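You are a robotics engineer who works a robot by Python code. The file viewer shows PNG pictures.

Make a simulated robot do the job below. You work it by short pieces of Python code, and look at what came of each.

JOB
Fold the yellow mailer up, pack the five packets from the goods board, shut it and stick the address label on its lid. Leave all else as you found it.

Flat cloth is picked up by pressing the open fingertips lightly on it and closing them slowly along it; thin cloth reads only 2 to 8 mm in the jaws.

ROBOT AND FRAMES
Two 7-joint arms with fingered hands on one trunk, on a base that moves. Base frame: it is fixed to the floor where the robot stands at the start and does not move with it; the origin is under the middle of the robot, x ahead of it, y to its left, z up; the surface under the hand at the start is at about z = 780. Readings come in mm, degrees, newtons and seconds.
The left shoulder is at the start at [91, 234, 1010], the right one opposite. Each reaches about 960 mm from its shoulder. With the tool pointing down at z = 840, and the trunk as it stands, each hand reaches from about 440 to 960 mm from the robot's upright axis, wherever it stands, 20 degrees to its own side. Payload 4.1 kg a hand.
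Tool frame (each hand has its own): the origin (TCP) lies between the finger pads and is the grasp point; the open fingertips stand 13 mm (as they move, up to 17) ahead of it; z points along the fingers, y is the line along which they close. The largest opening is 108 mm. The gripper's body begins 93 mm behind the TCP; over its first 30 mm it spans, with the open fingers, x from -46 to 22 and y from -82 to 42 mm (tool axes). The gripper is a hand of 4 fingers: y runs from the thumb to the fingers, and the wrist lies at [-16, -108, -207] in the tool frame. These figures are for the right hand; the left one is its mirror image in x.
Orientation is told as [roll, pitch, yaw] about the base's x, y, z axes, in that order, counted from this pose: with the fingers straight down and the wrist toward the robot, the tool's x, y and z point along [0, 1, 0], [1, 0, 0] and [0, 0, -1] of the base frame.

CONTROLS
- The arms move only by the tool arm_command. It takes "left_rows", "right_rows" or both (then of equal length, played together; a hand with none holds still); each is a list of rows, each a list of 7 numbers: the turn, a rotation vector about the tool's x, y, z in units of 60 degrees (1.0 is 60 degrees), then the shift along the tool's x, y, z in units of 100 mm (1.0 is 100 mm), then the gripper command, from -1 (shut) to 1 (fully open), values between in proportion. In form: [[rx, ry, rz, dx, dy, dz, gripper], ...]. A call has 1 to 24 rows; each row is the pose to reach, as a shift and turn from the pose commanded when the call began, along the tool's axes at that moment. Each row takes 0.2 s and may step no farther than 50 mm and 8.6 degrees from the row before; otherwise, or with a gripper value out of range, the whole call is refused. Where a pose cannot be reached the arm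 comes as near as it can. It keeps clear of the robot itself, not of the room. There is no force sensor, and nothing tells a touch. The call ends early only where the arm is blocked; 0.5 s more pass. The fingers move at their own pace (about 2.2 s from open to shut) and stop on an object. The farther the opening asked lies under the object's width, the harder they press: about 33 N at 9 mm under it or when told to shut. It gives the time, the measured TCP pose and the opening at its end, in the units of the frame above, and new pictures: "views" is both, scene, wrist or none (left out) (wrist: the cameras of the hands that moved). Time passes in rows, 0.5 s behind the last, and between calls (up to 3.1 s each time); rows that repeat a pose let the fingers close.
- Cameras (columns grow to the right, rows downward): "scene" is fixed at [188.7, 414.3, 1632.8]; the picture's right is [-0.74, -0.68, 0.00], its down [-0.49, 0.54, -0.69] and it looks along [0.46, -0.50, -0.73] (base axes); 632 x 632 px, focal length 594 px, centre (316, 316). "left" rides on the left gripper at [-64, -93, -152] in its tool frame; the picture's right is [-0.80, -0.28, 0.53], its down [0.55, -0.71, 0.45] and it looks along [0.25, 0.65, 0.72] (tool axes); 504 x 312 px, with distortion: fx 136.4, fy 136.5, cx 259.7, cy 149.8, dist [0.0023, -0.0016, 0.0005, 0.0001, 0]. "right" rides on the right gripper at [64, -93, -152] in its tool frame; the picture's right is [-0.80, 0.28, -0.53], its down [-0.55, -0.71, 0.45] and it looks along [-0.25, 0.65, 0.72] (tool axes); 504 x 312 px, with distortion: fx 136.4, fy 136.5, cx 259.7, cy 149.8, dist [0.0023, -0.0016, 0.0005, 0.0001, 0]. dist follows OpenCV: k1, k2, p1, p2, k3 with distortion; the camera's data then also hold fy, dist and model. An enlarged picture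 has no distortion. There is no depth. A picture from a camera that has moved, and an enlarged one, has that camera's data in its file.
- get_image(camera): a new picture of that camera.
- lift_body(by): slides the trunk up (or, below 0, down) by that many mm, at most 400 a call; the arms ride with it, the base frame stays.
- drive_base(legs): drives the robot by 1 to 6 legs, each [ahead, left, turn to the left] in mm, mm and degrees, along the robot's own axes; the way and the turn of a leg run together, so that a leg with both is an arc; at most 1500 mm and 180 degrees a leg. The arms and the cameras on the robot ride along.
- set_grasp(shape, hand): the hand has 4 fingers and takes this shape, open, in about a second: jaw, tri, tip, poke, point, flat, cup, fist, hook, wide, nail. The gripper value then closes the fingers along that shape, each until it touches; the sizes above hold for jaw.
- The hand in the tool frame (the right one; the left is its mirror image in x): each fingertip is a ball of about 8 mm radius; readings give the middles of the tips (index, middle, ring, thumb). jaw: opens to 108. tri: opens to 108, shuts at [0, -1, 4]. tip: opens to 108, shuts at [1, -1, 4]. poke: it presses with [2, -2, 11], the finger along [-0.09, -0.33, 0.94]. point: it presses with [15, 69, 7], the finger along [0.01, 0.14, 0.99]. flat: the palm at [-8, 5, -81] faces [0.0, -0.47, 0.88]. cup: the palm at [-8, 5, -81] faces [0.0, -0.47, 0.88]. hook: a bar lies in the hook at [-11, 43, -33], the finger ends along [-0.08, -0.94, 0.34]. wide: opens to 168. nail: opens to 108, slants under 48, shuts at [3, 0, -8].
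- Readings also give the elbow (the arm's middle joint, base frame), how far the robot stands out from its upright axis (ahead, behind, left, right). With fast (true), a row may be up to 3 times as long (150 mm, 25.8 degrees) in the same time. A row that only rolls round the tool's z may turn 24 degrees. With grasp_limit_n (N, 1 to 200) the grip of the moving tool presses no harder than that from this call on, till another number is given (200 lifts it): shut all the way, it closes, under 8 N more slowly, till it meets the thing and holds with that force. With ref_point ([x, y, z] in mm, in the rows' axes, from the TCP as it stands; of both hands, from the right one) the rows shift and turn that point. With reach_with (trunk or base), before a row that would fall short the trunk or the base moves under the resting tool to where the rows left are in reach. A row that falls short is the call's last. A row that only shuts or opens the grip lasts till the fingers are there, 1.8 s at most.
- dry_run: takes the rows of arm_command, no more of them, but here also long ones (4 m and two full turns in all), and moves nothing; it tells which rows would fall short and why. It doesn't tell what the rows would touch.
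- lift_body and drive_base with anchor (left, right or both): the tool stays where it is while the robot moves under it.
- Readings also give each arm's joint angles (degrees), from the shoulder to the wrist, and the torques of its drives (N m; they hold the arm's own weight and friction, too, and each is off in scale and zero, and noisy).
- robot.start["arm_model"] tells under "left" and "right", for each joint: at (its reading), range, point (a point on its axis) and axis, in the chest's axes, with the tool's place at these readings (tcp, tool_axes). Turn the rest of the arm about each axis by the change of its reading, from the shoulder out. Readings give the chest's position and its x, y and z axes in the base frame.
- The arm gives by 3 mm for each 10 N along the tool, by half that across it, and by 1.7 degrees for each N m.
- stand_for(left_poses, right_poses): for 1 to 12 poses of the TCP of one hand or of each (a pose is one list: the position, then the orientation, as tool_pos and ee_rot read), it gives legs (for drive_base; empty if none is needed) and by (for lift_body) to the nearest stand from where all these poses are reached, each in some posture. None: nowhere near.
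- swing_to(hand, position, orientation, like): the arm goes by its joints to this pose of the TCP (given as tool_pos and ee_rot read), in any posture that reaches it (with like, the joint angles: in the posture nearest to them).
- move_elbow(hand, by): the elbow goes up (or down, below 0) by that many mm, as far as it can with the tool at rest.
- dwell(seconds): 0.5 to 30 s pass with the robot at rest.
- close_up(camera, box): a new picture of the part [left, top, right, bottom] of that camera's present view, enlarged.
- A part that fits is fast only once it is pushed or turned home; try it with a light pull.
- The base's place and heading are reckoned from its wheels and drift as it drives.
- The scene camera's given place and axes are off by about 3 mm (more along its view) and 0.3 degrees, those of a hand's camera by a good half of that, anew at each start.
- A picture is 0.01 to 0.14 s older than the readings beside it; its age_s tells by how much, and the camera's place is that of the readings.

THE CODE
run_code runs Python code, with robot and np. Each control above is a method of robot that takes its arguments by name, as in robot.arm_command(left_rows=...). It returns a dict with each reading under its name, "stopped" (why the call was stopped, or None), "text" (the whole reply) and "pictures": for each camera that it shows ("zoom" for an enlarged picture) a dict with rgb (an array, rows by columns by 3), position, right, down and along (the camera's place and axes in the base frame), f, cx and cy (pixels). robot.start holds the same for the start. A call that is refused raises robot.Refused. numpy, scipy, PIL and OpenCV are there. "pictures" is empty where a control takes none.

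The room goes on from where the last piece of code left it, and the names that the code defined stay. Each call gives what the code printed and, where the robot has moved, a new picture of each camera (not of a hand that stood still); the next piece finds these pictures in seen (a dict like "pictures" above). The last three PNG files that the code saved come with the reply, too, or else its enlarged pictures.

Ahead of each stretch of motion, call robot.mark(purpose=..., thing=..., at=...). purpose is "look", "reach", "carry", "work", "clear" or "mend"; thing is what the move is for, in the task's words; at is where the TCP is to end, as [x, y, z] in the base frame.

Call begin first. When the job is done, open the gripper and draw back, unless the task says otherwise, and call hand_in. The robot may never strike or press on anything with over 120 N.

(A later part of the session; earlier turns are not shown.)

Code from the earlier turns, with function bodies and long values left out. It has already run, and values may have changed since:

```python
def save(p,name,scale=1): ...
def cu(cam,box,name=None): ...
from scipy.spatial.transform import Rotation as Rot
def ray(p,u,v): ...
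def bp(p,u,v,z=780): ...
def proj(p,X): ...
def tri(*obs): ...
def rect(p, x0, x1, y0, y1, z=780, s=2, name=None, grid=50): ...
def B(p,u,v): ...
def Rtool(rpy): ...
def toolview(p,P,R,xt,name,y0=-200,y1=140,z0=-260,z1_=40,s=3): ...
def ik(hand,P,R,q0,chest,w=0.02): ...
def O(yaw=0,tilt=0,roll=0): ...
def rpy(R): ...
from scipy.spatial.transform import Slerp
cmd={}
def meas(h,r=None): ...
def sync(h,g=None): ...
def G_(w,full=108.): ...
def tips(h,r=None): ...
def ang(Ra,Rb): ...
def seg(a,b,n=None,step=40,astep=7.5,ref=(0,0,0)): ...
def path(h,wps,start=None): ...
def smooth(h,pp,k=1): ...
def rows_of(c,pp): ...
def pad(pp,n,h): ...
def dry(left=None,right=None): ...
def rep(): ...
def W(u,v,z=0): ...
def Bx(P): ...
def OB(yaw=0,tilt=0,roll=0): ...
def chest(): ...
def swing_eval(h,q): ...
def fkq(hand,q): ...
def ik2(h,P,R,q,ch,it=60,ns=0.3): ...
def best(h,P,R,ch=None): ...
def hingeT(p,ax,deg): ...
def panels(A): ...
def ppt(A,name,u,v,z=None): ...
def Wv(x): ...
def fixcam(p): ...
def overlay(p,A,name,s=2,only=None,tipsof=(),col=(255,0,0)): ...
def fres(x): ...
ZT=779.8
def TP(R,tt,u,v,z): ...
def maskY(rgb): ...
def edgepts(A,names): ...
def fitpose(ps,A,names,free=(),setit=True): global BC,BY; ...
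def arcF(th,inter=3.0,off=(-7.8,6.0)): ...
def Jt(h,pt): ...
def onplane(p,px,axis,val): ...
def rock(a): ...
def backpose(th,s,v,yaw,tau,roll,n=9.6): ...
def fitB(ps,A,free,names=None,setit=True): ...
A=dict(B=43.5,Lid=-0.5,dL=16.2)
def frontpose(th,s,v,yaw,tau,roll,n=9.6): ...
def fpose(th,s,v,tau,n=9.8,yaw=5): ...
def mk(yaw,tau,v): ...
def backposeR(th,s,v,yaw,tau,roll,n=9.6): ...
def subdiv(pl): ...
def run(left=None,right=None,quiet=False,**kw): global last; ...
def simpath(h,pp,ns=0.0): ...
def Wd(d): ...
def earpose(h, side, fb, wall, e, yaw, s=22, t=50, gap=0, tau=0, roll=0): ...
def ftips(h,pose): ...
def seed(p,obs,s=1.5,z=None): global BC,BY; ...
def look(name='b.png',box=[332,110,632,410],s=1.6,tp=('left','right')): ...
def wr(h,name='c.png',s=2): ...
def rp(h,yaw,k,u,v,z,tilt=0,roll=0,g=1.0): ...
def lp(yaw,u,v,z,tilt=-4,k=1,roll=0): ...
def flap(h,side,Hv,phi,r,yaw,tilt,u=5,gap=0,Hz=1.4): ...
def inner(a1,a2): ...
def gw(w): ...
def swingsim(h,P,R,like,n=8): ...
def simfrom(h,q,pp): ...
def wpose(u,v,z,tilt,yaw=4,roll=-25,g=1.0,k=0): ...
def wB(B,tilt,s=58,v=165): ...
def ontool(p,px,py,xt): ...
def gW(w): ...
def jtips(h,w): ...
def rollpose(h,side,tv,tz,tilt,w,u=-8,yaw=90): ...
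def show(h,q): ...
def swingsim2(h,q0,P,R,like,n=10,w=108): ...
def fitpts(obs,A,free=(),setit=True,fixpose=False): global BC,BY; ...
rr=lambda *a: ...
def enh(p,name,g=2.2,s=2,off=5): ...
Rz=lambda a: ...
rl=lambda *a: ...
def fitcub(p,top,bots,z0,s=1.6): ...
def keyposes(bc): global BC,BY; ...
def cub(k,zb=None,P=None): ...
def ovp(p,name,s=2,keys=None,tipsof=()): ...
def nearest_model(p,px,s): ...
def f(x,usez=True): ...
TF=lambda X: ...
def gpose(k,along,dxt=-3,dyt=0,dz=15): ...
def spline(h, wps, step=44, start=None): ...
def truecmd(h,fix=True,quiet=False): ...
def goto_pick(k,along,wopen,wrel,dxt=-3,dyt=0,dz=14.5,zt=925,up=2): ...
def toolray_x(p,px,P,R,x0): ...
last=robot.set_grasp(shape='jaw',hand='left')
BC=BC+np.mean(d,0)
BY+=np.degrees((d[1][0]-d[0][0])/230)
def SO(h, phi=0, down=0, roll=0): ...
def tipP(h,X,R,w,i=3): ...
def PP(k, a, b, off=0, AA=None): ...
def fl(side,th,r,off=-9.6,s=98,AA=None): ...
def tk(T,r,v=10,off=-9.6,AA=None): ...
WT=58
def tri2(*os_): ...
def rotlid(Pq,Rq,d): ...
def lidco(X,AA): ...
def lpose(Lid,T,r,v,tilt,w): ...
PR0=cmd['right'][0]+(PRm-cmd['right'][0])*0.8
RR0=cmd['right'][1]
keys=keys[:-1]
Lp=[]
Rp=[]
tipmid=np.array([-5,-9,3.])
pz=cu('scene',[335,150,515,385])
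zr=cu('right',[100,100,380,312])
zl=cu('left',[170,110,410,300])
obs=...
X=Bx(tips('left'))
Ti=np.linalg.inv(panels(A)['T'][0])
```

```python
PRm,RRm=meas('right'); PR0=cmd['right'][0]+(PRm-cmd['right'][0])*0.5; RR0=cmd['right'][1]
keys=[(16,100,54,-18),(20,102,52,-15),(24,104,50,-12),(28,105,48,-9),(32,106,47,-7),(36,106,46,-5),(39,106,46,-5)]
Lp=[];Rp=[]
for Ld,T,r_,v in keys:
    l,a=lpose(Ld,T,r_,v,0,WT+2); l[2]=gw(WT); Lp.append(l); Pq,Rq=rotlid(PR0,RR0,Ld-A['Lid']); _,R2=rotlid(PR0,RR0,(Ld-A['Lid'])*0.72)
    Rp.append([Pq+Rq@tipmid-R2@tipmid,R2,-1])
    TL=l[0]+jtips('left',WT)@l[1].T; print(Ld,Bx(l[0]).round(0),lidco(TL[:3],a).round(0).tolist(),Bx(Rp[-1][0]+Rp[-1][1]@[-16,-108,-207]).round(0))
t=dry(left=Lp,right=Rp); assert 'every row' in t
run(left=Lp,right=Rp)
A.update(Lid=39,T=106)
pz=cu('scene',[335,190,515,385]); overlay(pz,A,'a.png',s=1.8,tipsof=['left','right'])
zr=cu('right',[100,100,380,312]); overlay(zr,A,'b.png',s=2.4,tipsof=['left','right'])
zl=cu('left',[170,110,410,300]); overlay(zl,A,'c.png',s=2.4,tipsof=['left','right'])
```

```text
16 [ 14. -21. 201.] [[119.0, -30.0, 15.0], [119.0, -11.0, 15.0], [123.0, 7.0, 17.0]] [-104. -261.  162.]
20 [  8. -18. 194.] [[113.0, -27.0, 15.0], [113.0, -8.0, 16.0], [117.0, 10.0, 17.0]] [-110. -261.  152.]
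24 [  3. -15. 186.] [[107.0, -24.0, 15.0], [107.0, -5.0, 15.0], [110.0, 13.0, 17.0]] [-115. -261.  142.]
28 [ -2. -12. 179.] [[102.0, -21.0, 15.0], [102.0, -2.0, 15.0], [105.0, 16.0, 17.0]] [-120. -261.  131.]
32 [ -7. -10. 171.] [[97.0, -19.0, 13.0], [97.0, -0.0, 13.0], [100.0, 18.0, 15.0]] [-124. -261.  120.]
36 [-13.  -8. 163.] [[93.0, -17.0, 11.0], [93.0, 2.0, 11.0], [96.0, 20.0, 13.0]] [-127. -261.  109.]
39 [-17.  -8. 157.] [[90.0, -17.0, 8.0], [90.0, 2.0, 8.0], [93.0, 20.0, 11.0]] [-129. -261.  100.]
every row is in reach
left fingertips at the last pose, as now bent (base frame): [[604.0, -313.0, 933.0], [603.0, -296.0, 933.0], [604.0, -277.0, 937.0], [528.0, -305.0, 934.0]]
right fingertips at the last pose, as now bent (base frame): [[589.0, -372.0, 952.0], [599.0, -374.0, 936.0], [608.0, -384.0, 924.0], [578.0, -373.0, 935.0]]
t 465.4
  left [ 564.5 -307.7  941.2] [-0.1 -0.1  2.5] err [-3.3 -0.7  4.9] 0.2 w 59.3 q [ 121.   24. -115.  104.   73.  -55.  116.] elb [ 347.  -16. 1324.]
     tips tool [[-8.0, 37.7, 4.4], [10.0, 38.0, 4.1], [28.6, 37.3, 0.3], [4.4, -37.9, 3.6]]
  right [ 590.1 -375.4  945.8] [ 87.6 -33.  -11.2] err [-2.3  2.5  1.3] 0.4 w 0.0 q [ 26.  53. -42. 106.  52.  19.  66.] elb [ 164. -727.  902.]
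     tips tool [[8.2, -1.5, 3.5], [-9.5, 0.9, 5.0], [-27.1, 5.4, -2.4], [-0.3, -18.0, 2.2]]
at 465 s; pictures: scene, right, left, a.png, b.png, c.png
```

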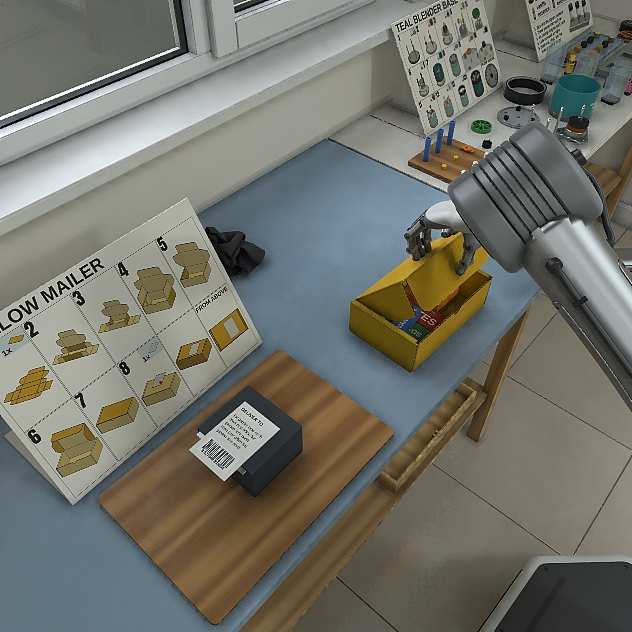

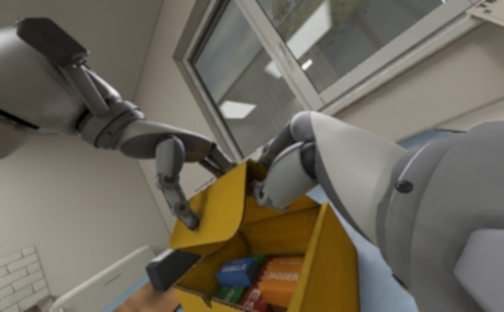

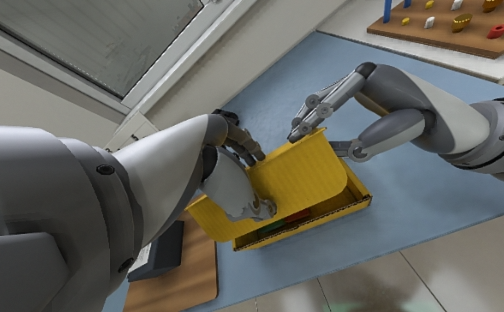

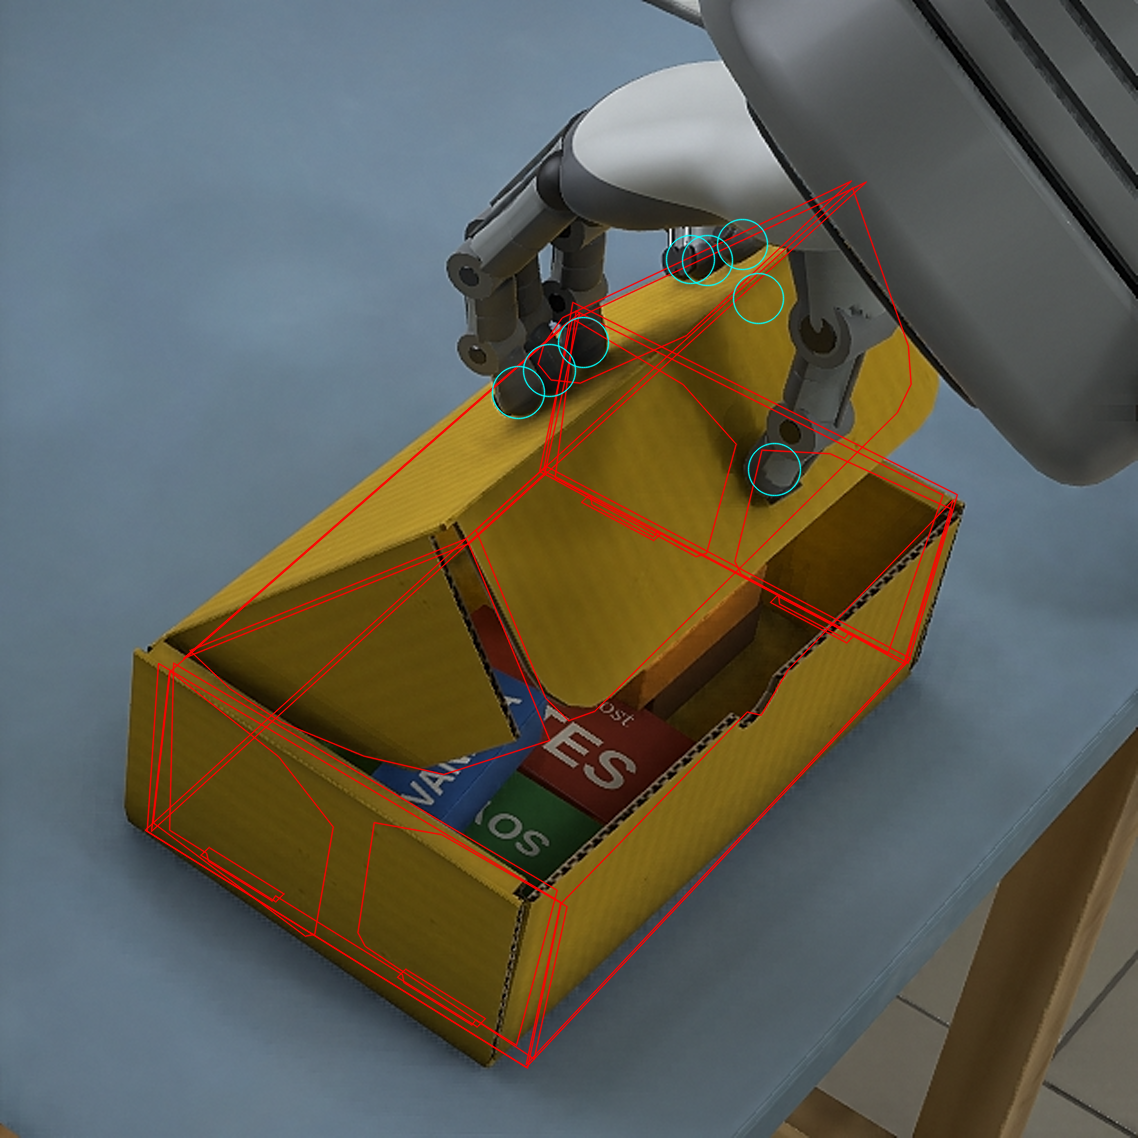

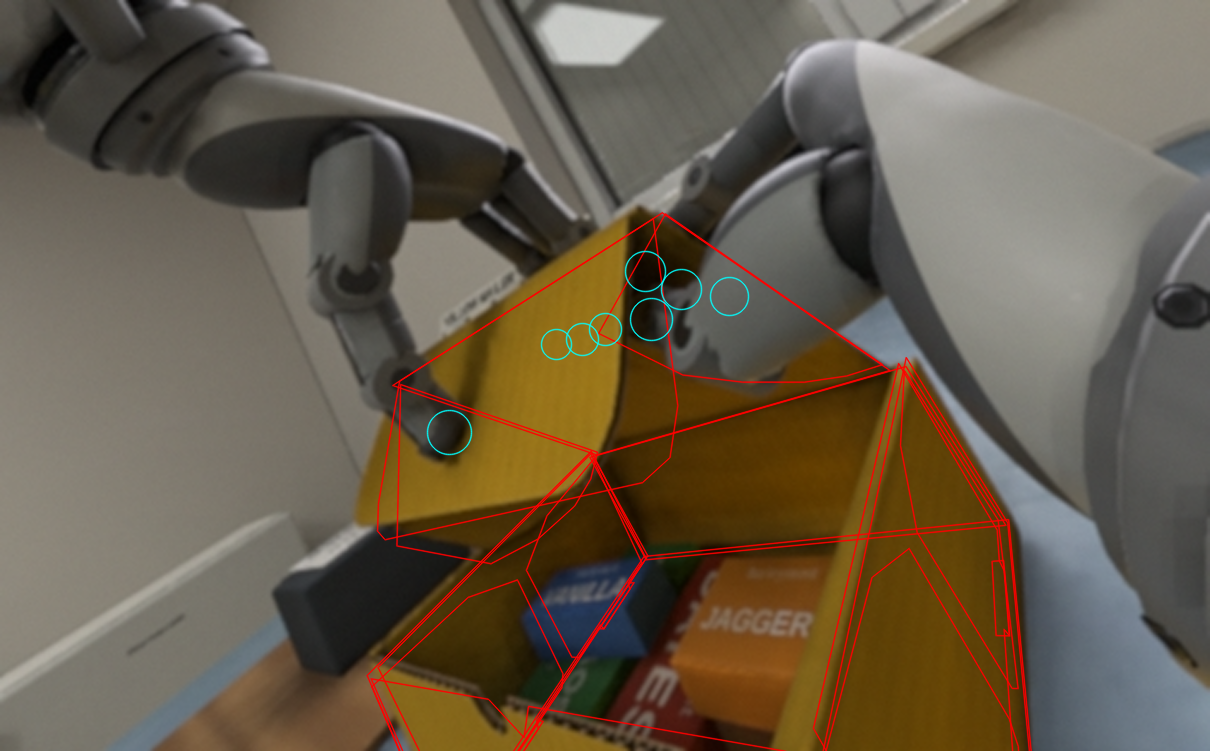

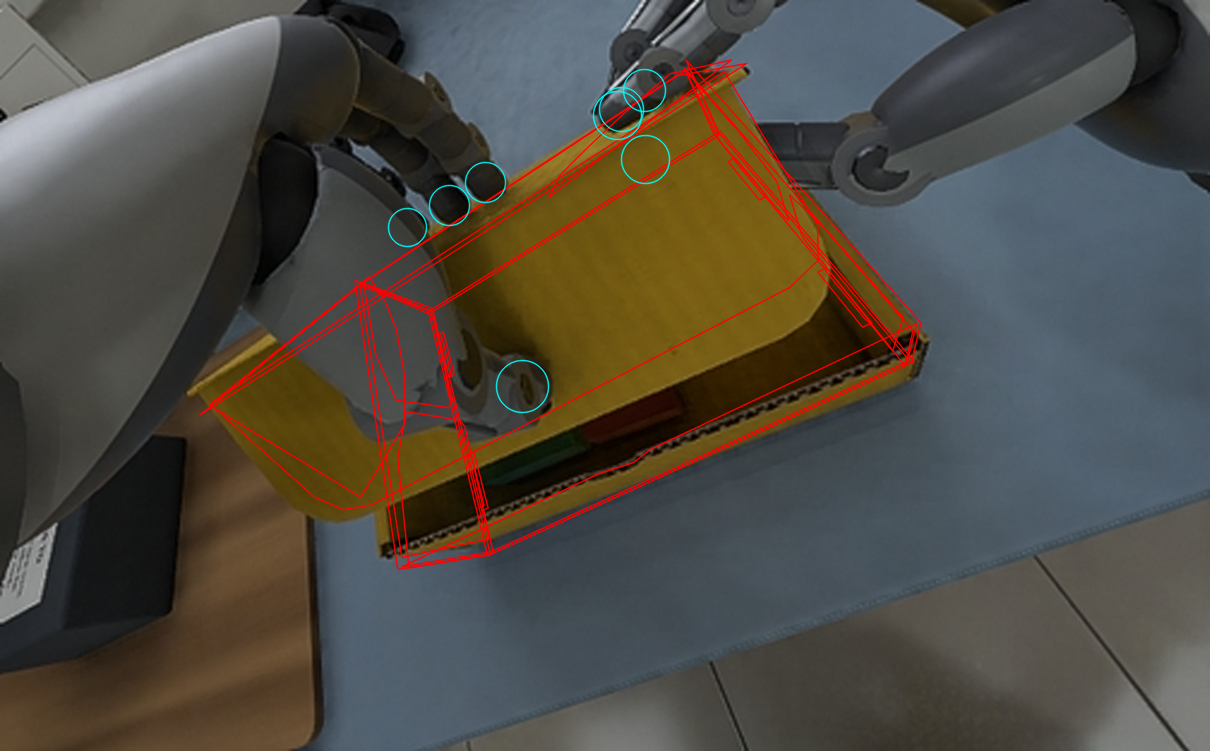

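```python
obs=[(pz,'F',(-152,115),(524,898),1.8),(pz,'F',(-152,-115),(960,510),1.8),(pz,'B',(152,115),(150,649),1.8),(pz,'Lid',(296,107.4),(443,526),1.8),
(pz,'dL',(265.3,175.2),(517,738),1.8),(pz,'dL',(215.5,175.4),(430,769),1.8),(pz,'oL',(-75,117.3,0),(490,1065),1.8),(pz,'oL',(75,117.3,0),(125,810),1.8),
(pz,'T',(364,97),(566,704),1.8),(zr,'Lid',(296,-107.4),(643,208),2.4),(zl,'Lid',(296,107.4),(190,392),2.4),(zl,'Lid',(296,-107.4),(747,70),2.4),(zl,'T',(364,97),(316,517),2.4),(zl,'T',(364,-97),(822,303),2.4)]
fitpts(obs,A,['dL','T','B','Lid'])
X=Bx(tips('left')); Ti=np.linalg.inv(panels(A)['T'][0]); print('thumb on tuck',(Ti@np.r_[X[3],1])[:3]-[296.5,0,1.4]); print(lidco(tips('left')[:3],A).round(1),lidco(tips('right'),A).round(1))
print(last['left_joint torques'],last['right_joint torques'])
z2=cu('right',[200,140,320,230]); enh(z2,'a.png',1.8,2.4)
z3=cu('left',[300,115,400,185]); enh(z3,'b.png',1.3,2.4)
```

```text
pose [ 587.2 -297.2   -1.1] {'dL': 95.3, 'T': 99.2, 'B': 95.0, 'Lid': 34.5}
[[0.2, 0.2], [-0.2, 1.9], [2.6, 1.6], [-1.2, -0.8], [1.0, -0.7], [-2.5, 0.2], [-1.8, -0.0], [0.1, 0.9], [0.1, 1.7], [0.7, 0.7], [0.2, -0.9], [-0.3, 0.2], [0.7, 0.2], [2.4, -1.1]]
thumb on tuck [48.7 -8.9 -7.4]
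[[ 94.  -16.6   9.1]
 [ 94.8   1.4   8.6]
 [ 98.8  19.9   9.6]] [[115.8 -73.4   6.1]
 [ 97.9 -74.7   6.4]
 [ 81.3 -85.    7.6]
 [109.4 -73.4 -11.4]]
[18.79, 9.12, 6.06, -2.85, -0.78, -0.65, -0.22] [15.18, 13.24, 8.06, 4.24, -0.54, 0.51, 0.3]
at 465 s; pictures: a.png, b.png
```

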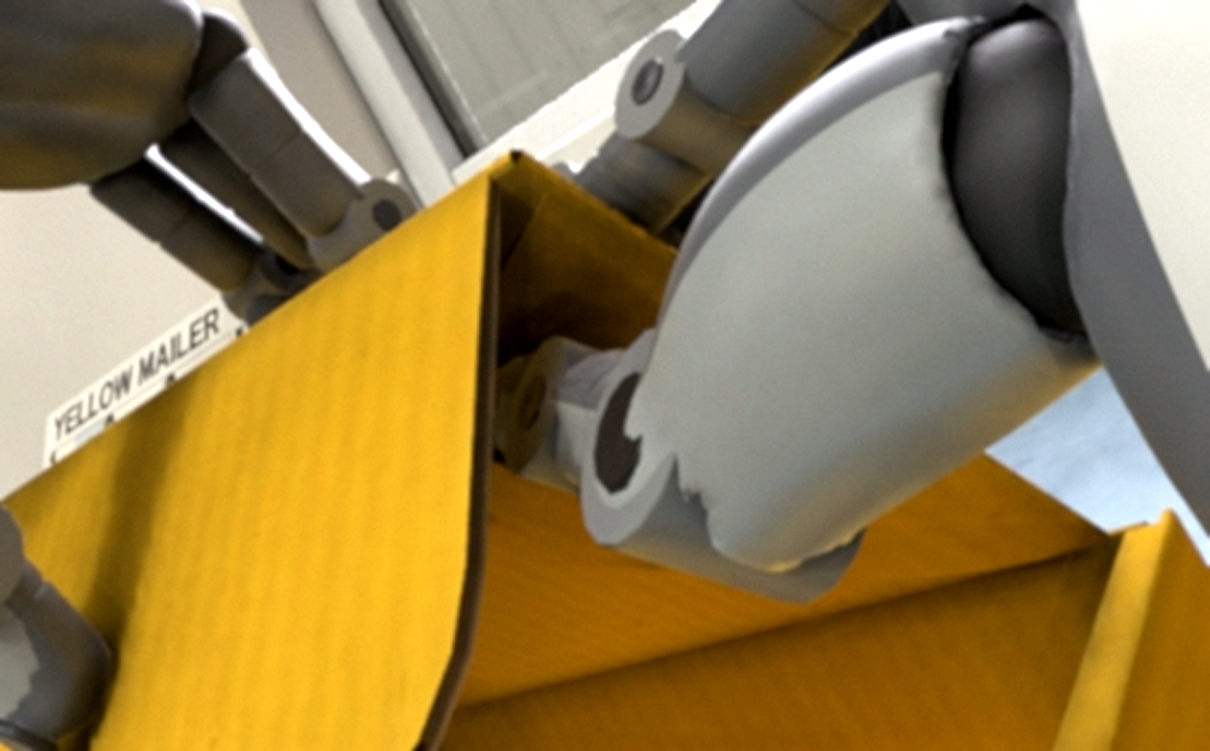

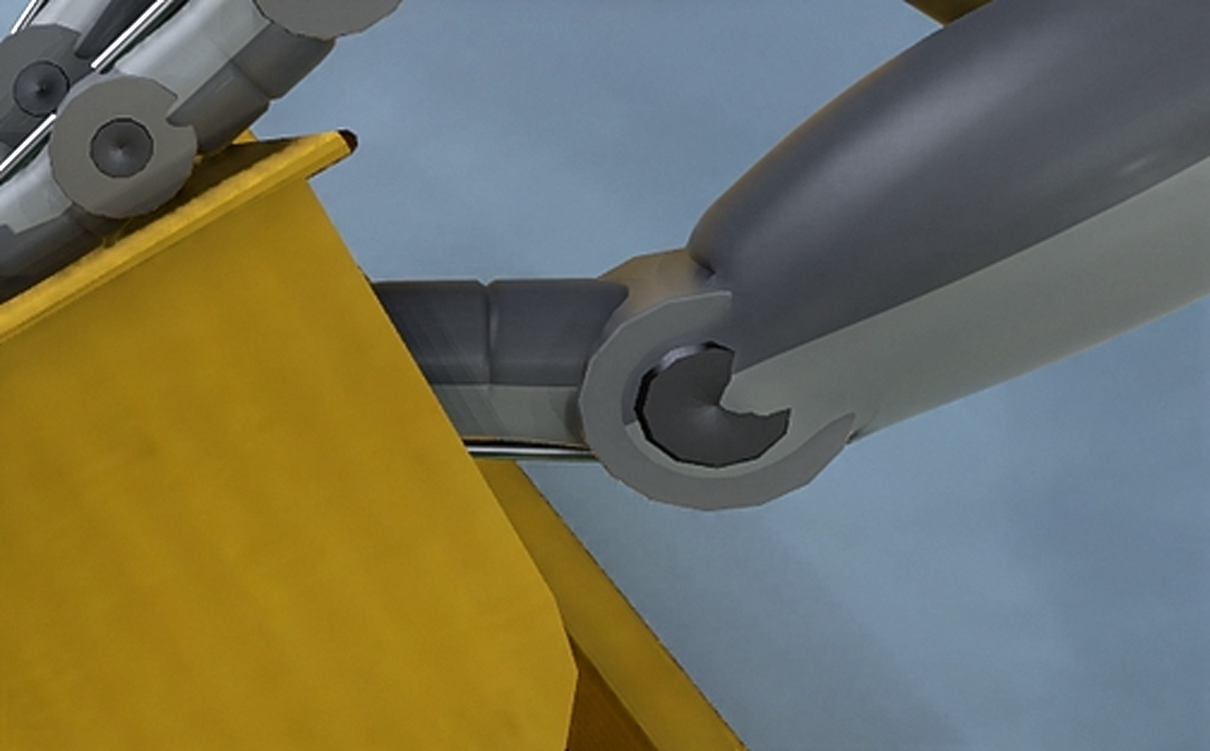

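```python
P,R,_=cmd['right']
R0=[P,R,gw(80)]
vv=Wd([0,-1,0]); RP=OB(45,15); S_=Slerp([0,1],Rot.from_matrix([R,RP]))
Rp=[[P+vv*d+[0,0,dz_],R,gw(80)] for d,dz_ in ((12,0),(26,0),(42,0),(60,2))]
Rp+=spline('right',[(W(8,-185,175),S_(0.3).as_matrix(),gw(70),20),(W(15,-215,185),RP,gw(30))],start=Rp[-1])
for a_ in Rp[::2]: print(Bx(a_[0]+jtips('right',(a_[2]+1)*54)@a_[1].T)[[0,2,3]].round(0).tolist(),Bx(a_[0]+a_[1]@[-16,-108,-207]).round(0),Bx(a_[0]+a_[1]@[64,-93,-152]).round(0))
t=dry(right=Rp); assert 'every row' in t
robot.mark(purpose='clear',thing='right dust flap of the mailer',at=Rp[-1][0].round(0).tolist())
run(right=[R0],quiet=True,grasp_limit_n=200); print(last['right_gripper_width'],last['right_fingertips'])
assert last['right_gripper_width']>60
run(right=Rp)
A['dR']=97
pz=cu('scene',[335,190,515,385]); overlay(pz,A,'a.png',s=1.8,tipsof=['left','right'])
zr=robot.get_image(camera='right')['pictures']['right']; overlay(zr,A,'b.png',s=2.4,tipsof=['left','right'])
zl=cu('left',[170,110,410,300]); overlay(zl,A,'c.png',s=2.4,tipsof=['left','right'])
```

```text
[[42.0, -94.0, 198.0], [61.0, -103.0, 167.0], [-30.0, -84.0, 135.0]] [-115. -282.  100.] [-134. -219.  174.]
[[42.0, -124.0, 198.0], [61.0, -133.0, 167.0], [-30.0, -114.0, 135.0]] [-115. -312.  100.] [-134. -249.  174.]
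[[41.0, -151.0, 202.0], [60.0, -163.0, 173.0], [-28.0, -150.0, 139.0]] [-111. -352.  127.] [-132. -281.  192.]
[[38.0, -167.0, 204.0], [59.0, -186.0, 180.0], [-24.0, -184.0, 145.0]] [-102. -385.  180.] [-128. -301.  224.]
[[34.0, -172.0, 201.0], [56.0, -195.0, 183.0], [-18.0, -201.0, 152.0]] [ -95. -393.  231.] [-125. -301.  252.]
[[31.0, -177.0, 197.0], [54.0, -203.0, 185.0], [-11.0, -214.0, 160.0]] [ -90. -386.  279.] [-122. -293.  276.]
[[27.0, -183.0, 191.0], [52.0, -211.0, 188.0], [-5.0, -224.0, 169.0]] [ -87. -366.  322.] [-121. -279.  295.]
[[25.0, -191.0, 188.0], [51.0, -218.0, 190.0], [-0.0, -230.0, 176.0]] [ -85. -343.  352.] [-121. -264.  306.]
every row is in reach
right fingertips at the last pose, as now bent (base frame): [[592.0, -506.0, 962.0], [607.0, -518.0, 961.0], [620.0, -528.0, 968.0], [586.0, -524.0, 959.0]]
89.8 [[8.9, 48.7, 4.1], [-9.8, 47.0, 4.5], [-26.8, 47.6, 0.8], [-7.1, -57.8, 2.5]]
t 471.7
  left [ 565.8 -307.9  940.1] [0.1 0.1 2.5] err [-2.  -0.9  3.8] 0.2 w 57.9 q [ 121.   24. -115.  105.   73.  -55.  116.] elb [ 346.  -15. 1328.]
     tips tool [[-8.2, 37.3, 3.9], [9.7, 37.2, 3.7], [28.6, 37.3, 0.3], [3.8, -37.1, 3.0]]
  right [ 598.7 -511.8  965.1] [  0.1 -15.4  43.7] err [0.5 0.6 0.3] 0.5 w 30.1 q [  95.   83. -114.   95.  -19.   21.  114.] elb [ 197. -760. 1233.]
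     tips tool [[8.8, 21.7, 4.4], [-10.1, 21.9, 4.1], [-26.9, 22.9, -0.3], [-1.7, -22.8, 2.6]]
at 472 s; pictures: scene, right, a.png, b.png, c.png
```

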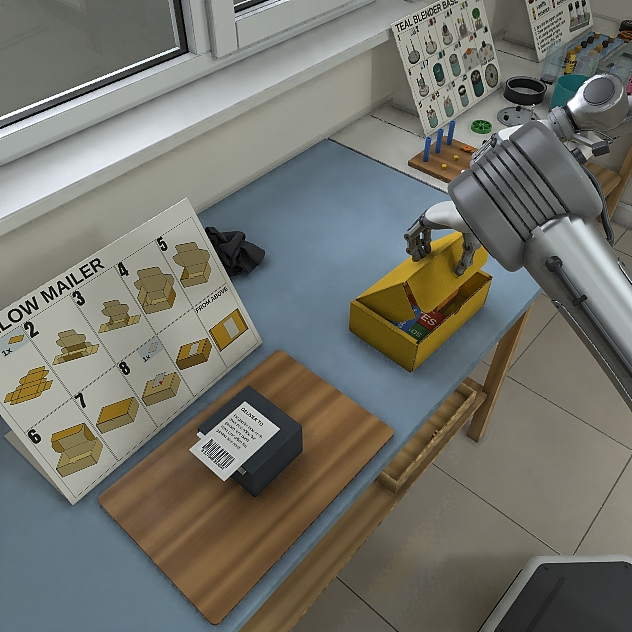

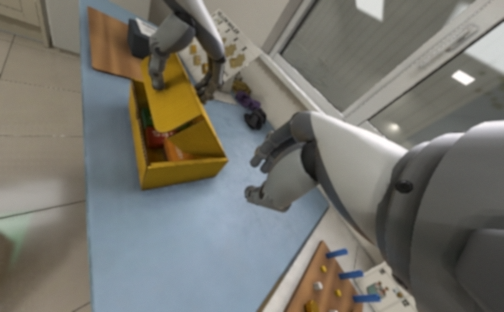

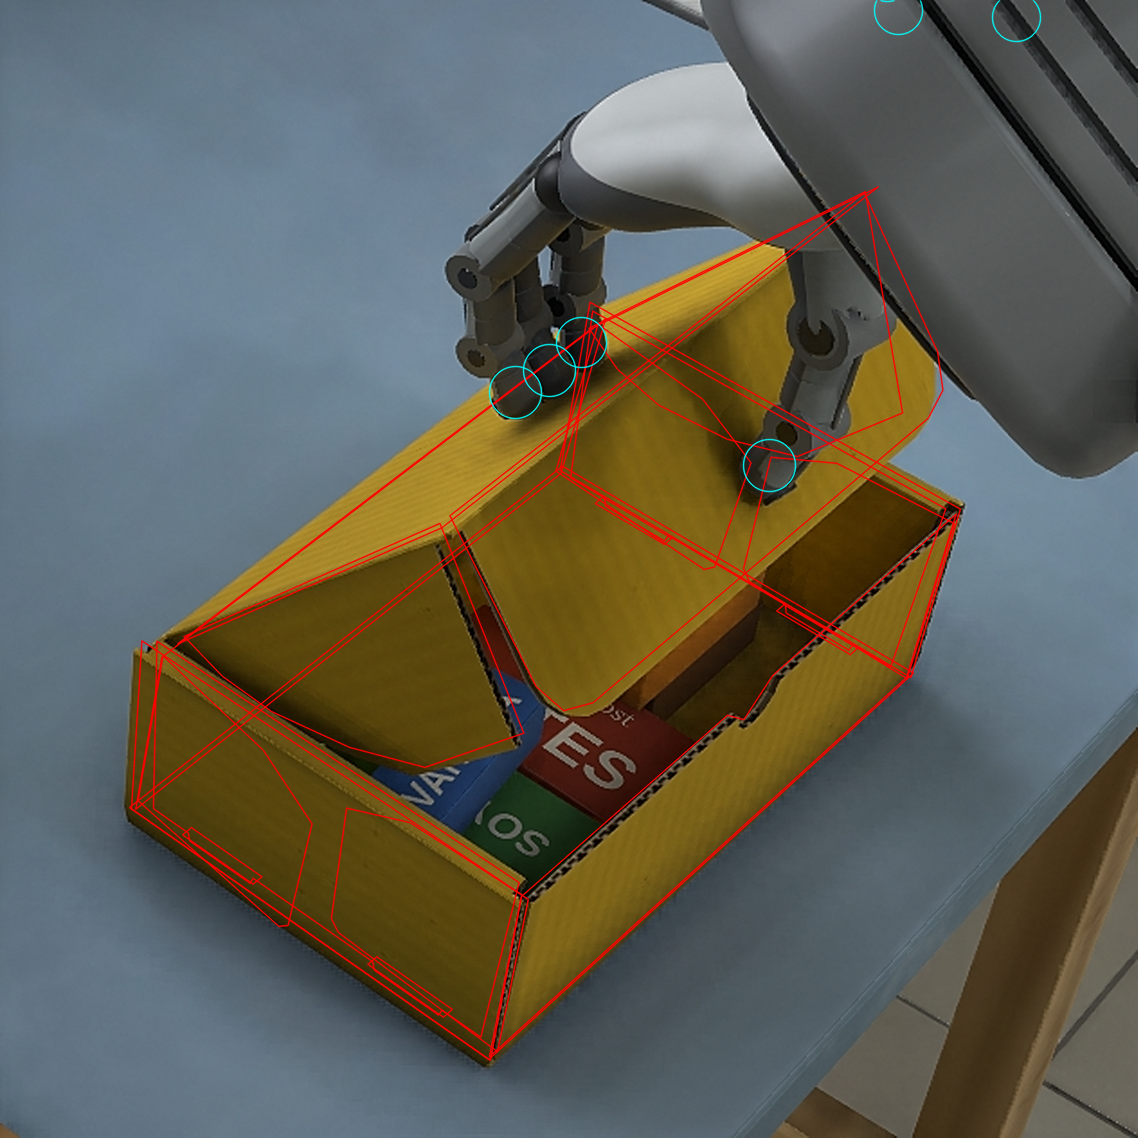

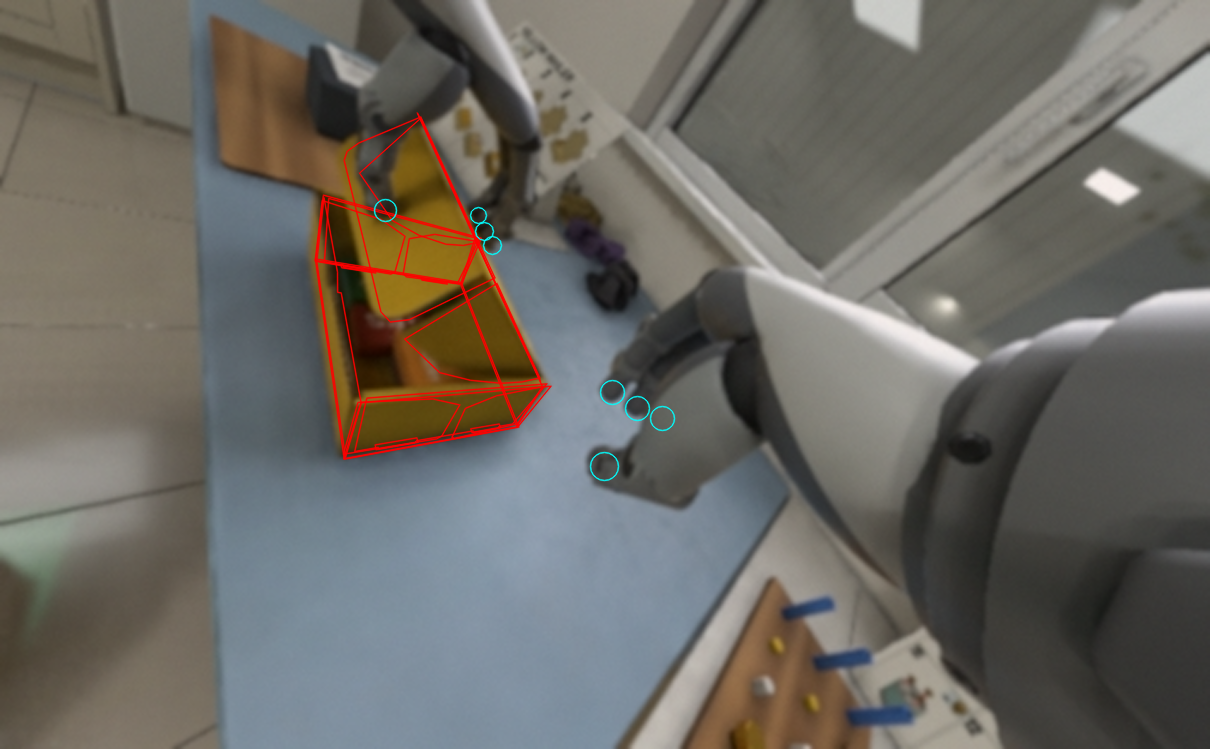

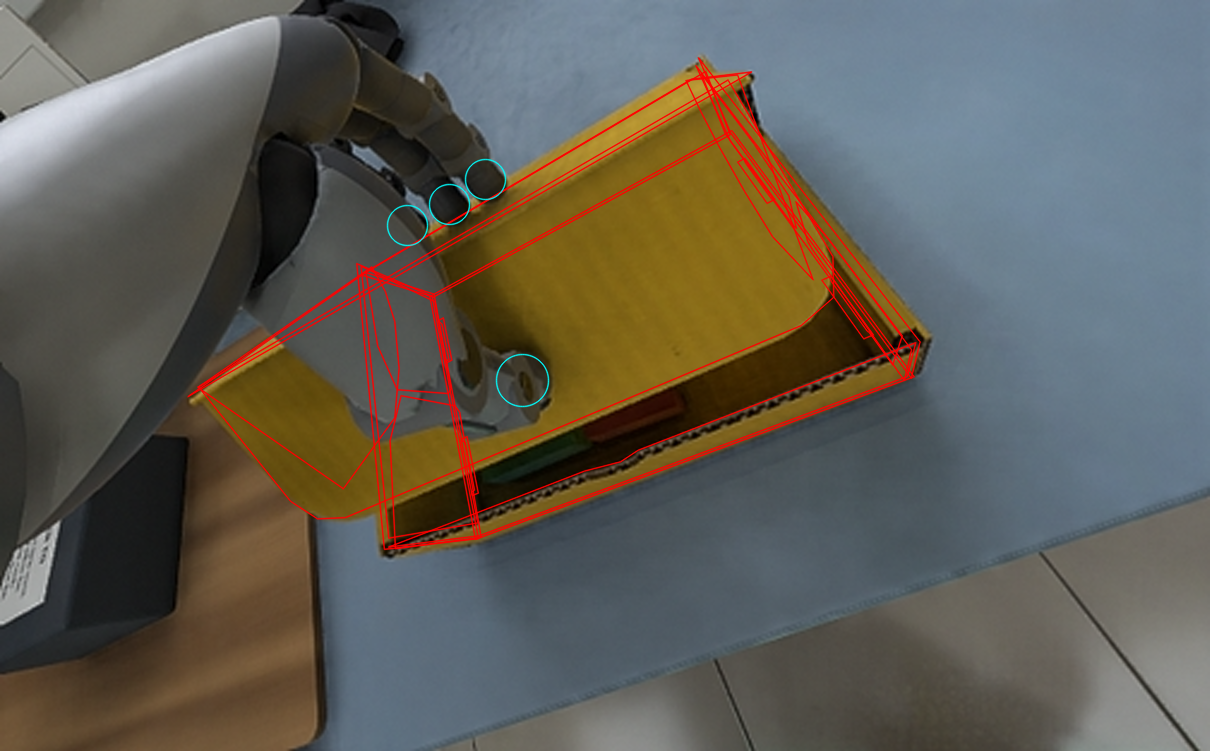

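```python
zr=cu('right',[110,40,250,200]); enh(zr,'a.png',1.5,3); overlay(zr,A,'b.png',s=2.4)
```

```text
at 472 s; pictures: a.png, b.png
```

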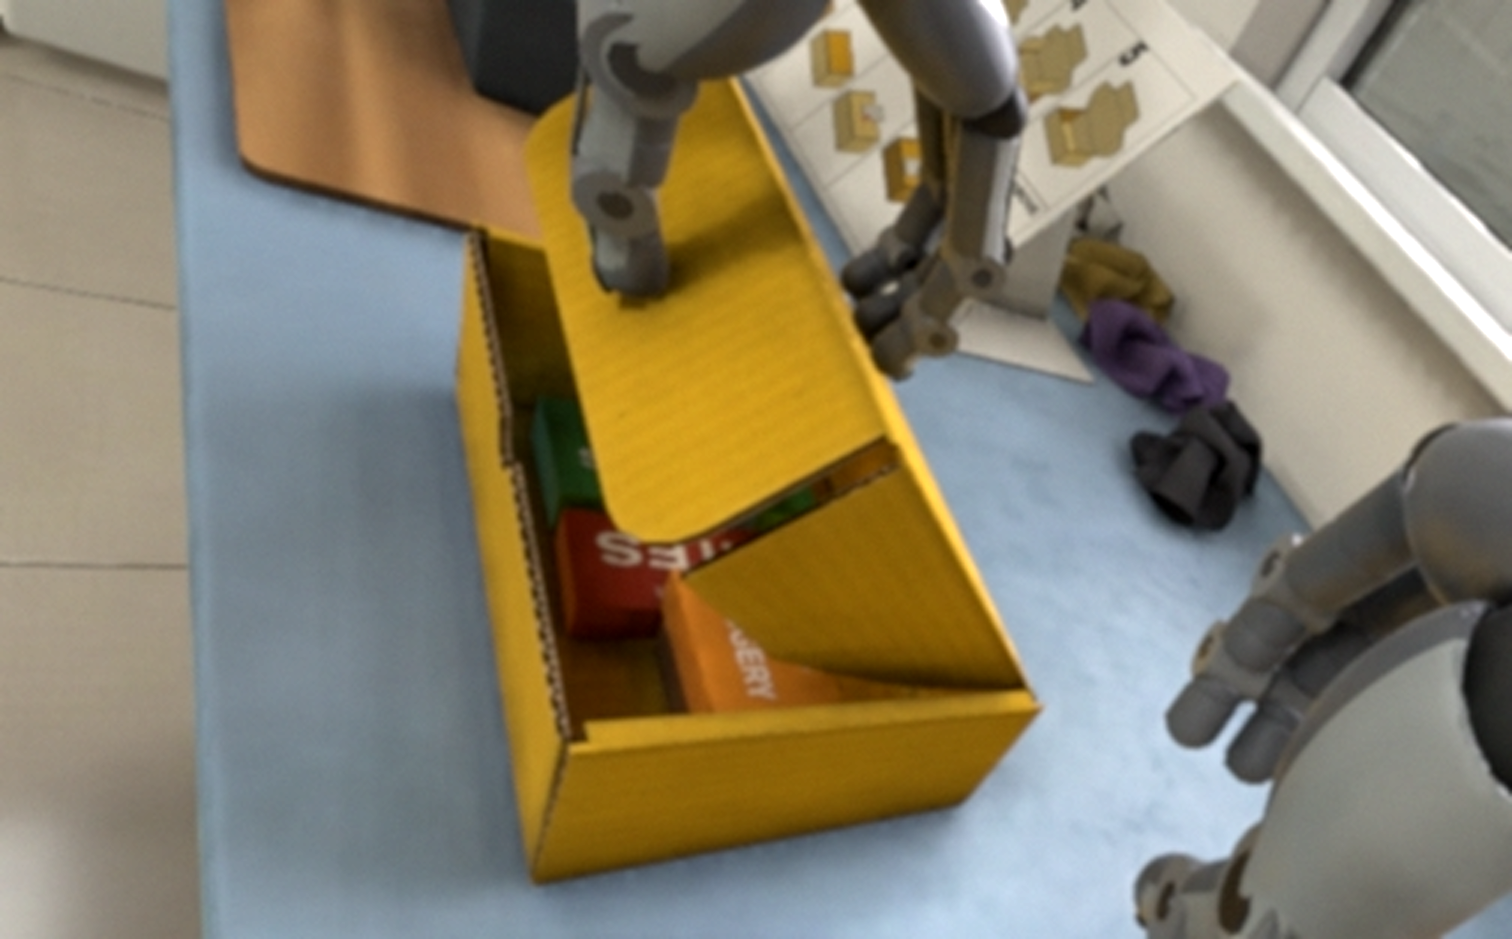

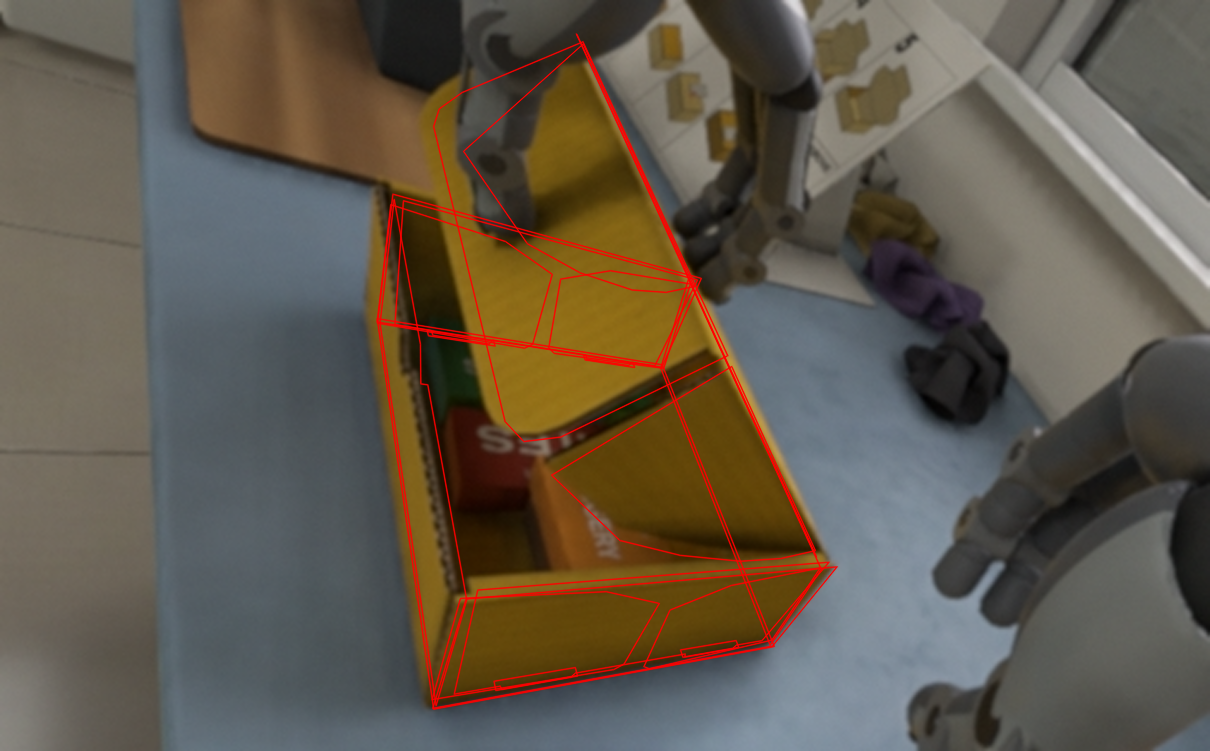

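```python
obs=[(pz,'F',(-152,115),(524,899),1.8),(pz,'F',(-152,-115),(960,510),1.8),(pz,'B',(152,115),(150,649),1.8),(pz,'Lid',(296,107.4),(447,536),1.8),
(pz,'dL',(265.3,175.2),(518,745),1.8),(pz,'dL',(215.5,175.4),(430,773),1.8),(pz,'oL',(-75,117.3,0),(488,1066),1.8),(pz,'oL',(75,117.3,0),(126,815),1.8),
(pz,'T',(364,97),(566,712),1.8),(zl,'Lid',(296,107.4),(191,398),2.4),(zl,'Lid',(296,-107.4),(751,77),2.4),(zl,'T',(364,97),(316,517),2.4),(zl,'T',(364,-97),(822,303),2.4)]
fitpts(obs,A,['dL','T','B','Lid'])
X=Bx(tips('left')); Ti=np.linalg.inv(panels(A)['T'][0]); print('thumb on tuck',(Ti@np.r_[X[3],1])[:3]-[296.5,0,1.4]); print(lidco(tips('left')[:3],A).round(1))
# right camera offset and right flap angle
o1=[(zr,'F',(-152,-115),(570,742),3),(zr,'Lid',(296,-107.4),(897,447),3),(zr,'oR',(-75,-117.3,0),(535,884),3),(zr,'oR',(75,-117.3,0),(962,803),3),(zr,'dR',(265.3,-175.2),(681,574),3),(zr,'dR',(215.5,-175.4),(768,657),3),(zr,'F',(-152,115),(475,232),3),(zr,'T',(364,-97),(628,533),3)]
fitpts(o1,dict(A),['dR'],setit=False)
def tucktip(Lid,T,B=None):
    a=dict(A); a.update(Lid=Lid,T=T); 
    if B: a['B']=B
    return PP('T',368,0,-1.4,a)
for B_ in (90,94):
    for T in (104,108,112):
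        for al in np.arange(50,70,0.25):
            X=tucktip(al+90-B_,T,B_)
            if X[2]<80: print(B_,T,al,X.round(1)); break
```

```text
pose [ 587.  -296.8   -0.9] {'dL': 95.7, 'T': 99.9, 'B': 93.7, 'Lid': 37.3}
[[0.6, 0.2], [-0.4, 1.9], [1.3, 1.2], [-1.4, -1.1], [0.4, -0.9], [-3.5, -0.2], [-0.8, 0.1], [-0.2, -0.1], [-0.8, 2.0], [-0.2, 0.1], [-0.1, -0.5], [2.6, 1.3], [3.2, -0.8]]
thumb on tuck [44.8 -9.8 -7.8]
[[ 93.5 -17.4  10.4]
 [ 94.5   0.5   9.7]
 [ 97.7  19.4  11.2]]
pose [ 585.  -292.3   -0.6] {'dR': 101.8}
[[-0.7, -1.3], [-0.0, 0.2], [-0.2, -0.7], [-0.7, -0.3], [-0.6, 0.3], [0.0, -0.3], [-0.2, 2.2], [3.0, 3.3]]
90 104 61.0 [-70.1   0.   80. ]
90 108 60.5 [-65.2   0.   80. ]
90 112 60.25 [-60.3   0.   79.6]
94 104 61.0 [-75.5   0.   79.8]
94 108 60.5 [-70.6   0.   79.8]
94 112 60.25 [-65.7   0.   79.5]
at 472 s; pictures: none, as the robot has not moved
```

```python
zq=cu('right',[135,105,240,195]); enh(zq,'a.png',1.9,3.6)
```

```text
at 472 s; pictures: a.png
```

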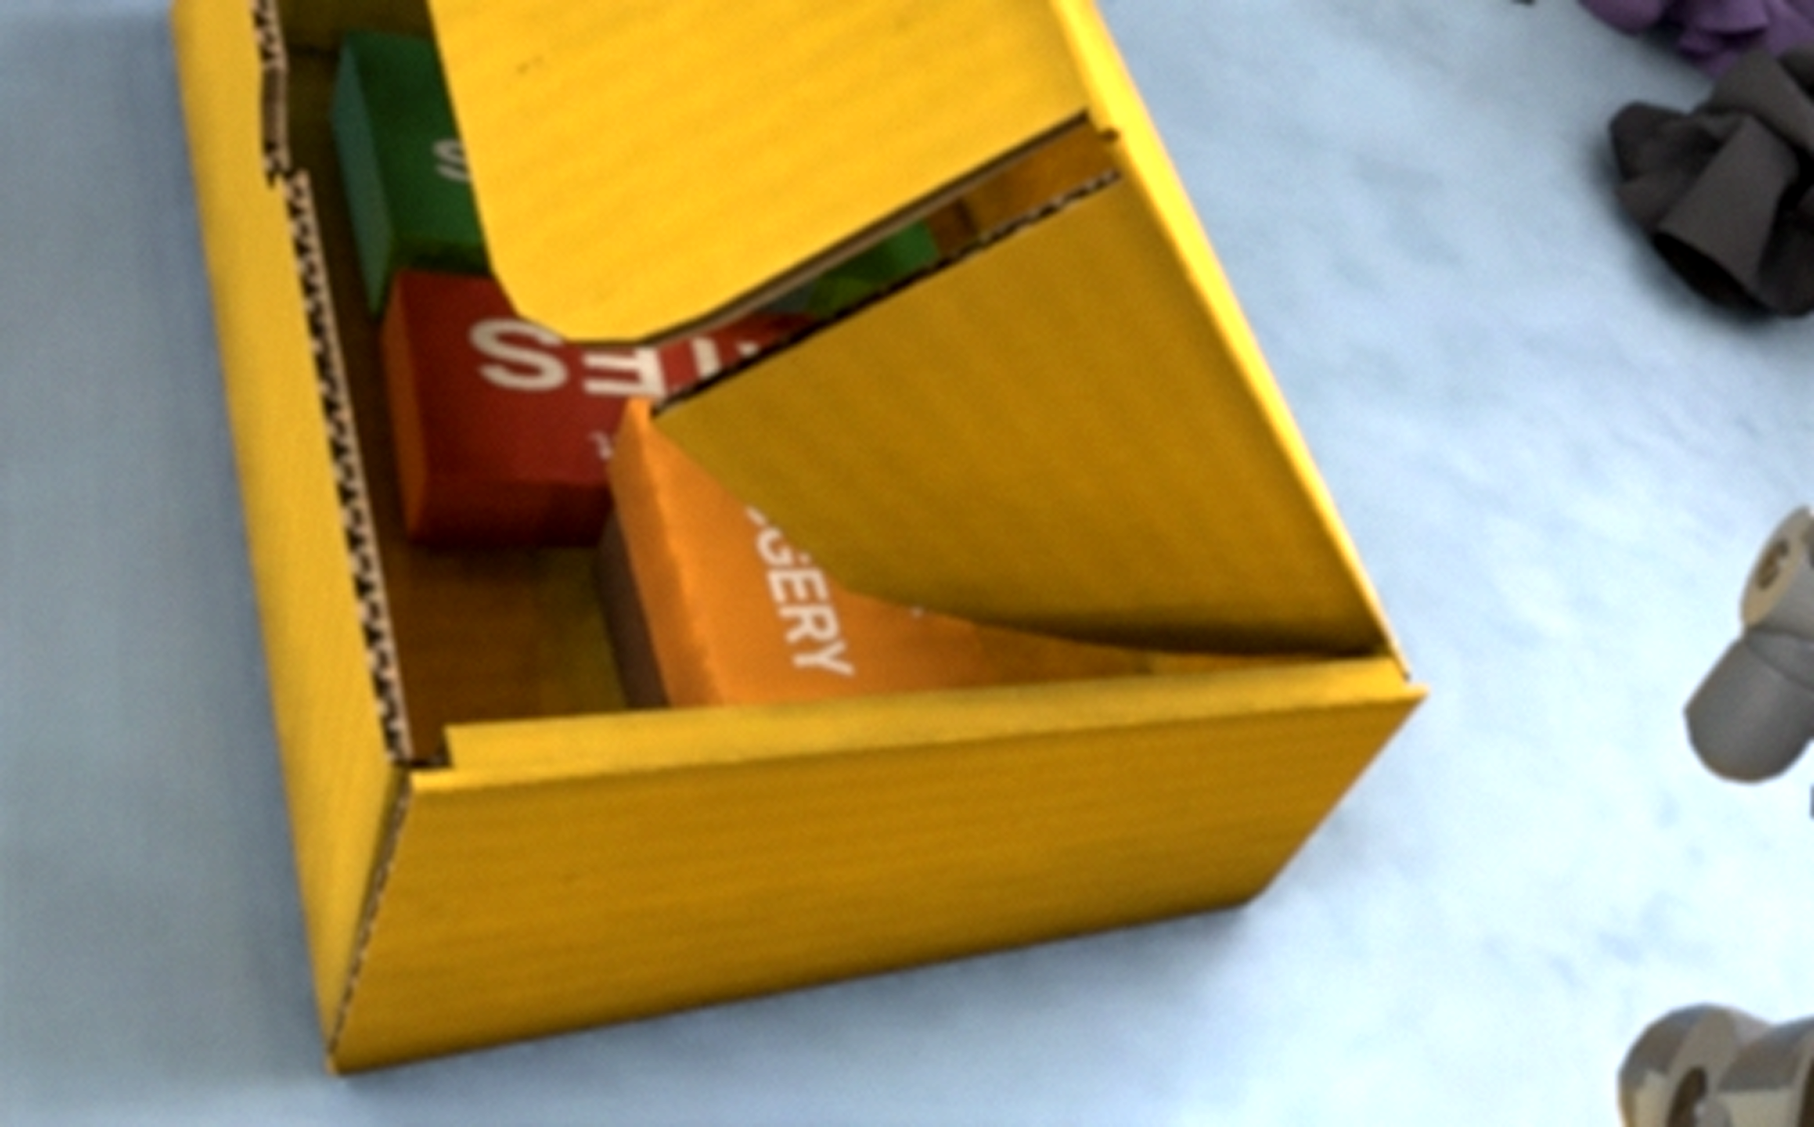

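```python
o1=[(zq,'F',(-152,-115),(403,765),3.6),(zq,'Lid',(296.5,-107.4),(1113,134),3.6),(zq,'oR',(-75,-117.3,0),(335,1075),3.6),(zq,'oR',(75,-117.3,0),(1246,906),3.6),(zq,'oR',(75,-196,0),(1425,692),3.6),(zq,'oR',(-75,-196,0),(412,786),3.6),
(zq,'dR',(265.3,-175.2,0.7),(654,413),3.6),(zq,'dR',(215.5,-175.4,0),(842,589),3.6),(zq,'T',(353,-102),(640,346),3.6),(zq,'T',(368,-86),(518,316),3.6),(zq,'T',(298,-102),(1087,116),3.6)]
for fr in (['dR'],['dR','Lid','T'],['dR','Lid','T','B']): fitpts(o1,dict(A),fr,setit=False)
BC0,BY0=BC.copy(),BY; a=dict(A); fitpts(o1,a,['dR','Lid','T'])
for px,z in [((640,398),41),((410,545),5),((398,272),22)]: print(Bx(bp(zq,px[0]/3.6,px[1]/3.6,ZT+z)).round(1))
overlay(zq,a,'a.png',s=2.6,only=['dR','T','Lid','oR','F'])
BC,BY=BC0,BY0
```

```text
pose [ 585.  -293.7   -0.8] {'dR': 103.4}
[[0.3, 0.3], [-0.2, 1.3], [-0.1, 0.1], [0.7, -0.0], [-0.8, 0.3], [1.1, -0.5], [-1.1, -0.1], [-0.8, 0.1], [2.0, -0.2], [-0.5, -1.2], [-0.2, 0.4]]
pose [ 584.9 -293.7   -0.8] {'dR': 103.3, 'Lid': 37.3, 'T': 100.1}
[[0.2, 0.3], [-0.2, 1.2], [-0.2, 0.1], [0.6, -0.0], [-0.8, 0.3], [1.0, -0.5], [-1.1, -0.1], [-0.9, 0.1], [2.2, -0.2], [-0.3, -1.1], [-0.1, 0.4]]
pose [ 584.7 -293.6   -0.8] {'dR': 103.6, 'Lid': 38.3, 'T': 99.6, 'B': 93.0}
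[[-0.1, 0.2], [-0.2, 1.5], [-0.4, 0.0], [0.4, -0.1], [-1.1, 0.1], [0.8, -0.6], [-0.6, -0.0], [-0.2, 0.0], [2.2, -0.0], [-0.4, -1.0], [-0.1, 0.7]]
pose [ 584.9 -293.7   -0.8] {'dR': 103.3, 'Lid': 37.3, 'T': 100.1}
[[0.2, 0.3], [-0.2, 1.2], [-0.2, 0.1], [0.6, -0.0], [-0.8, 0.3], [1.0, -0.5], [-1.1, -0.1], [-0.9, 0.1], [2.2, -0.2], [-0.3, -1.1], [-0.1, 0.4]]
[-26.3 -16.1  41. ]
[-55.1 -21.1   5. ]
[-52.9  30.4  22. ]
at 472 s; pictures: a.png
```

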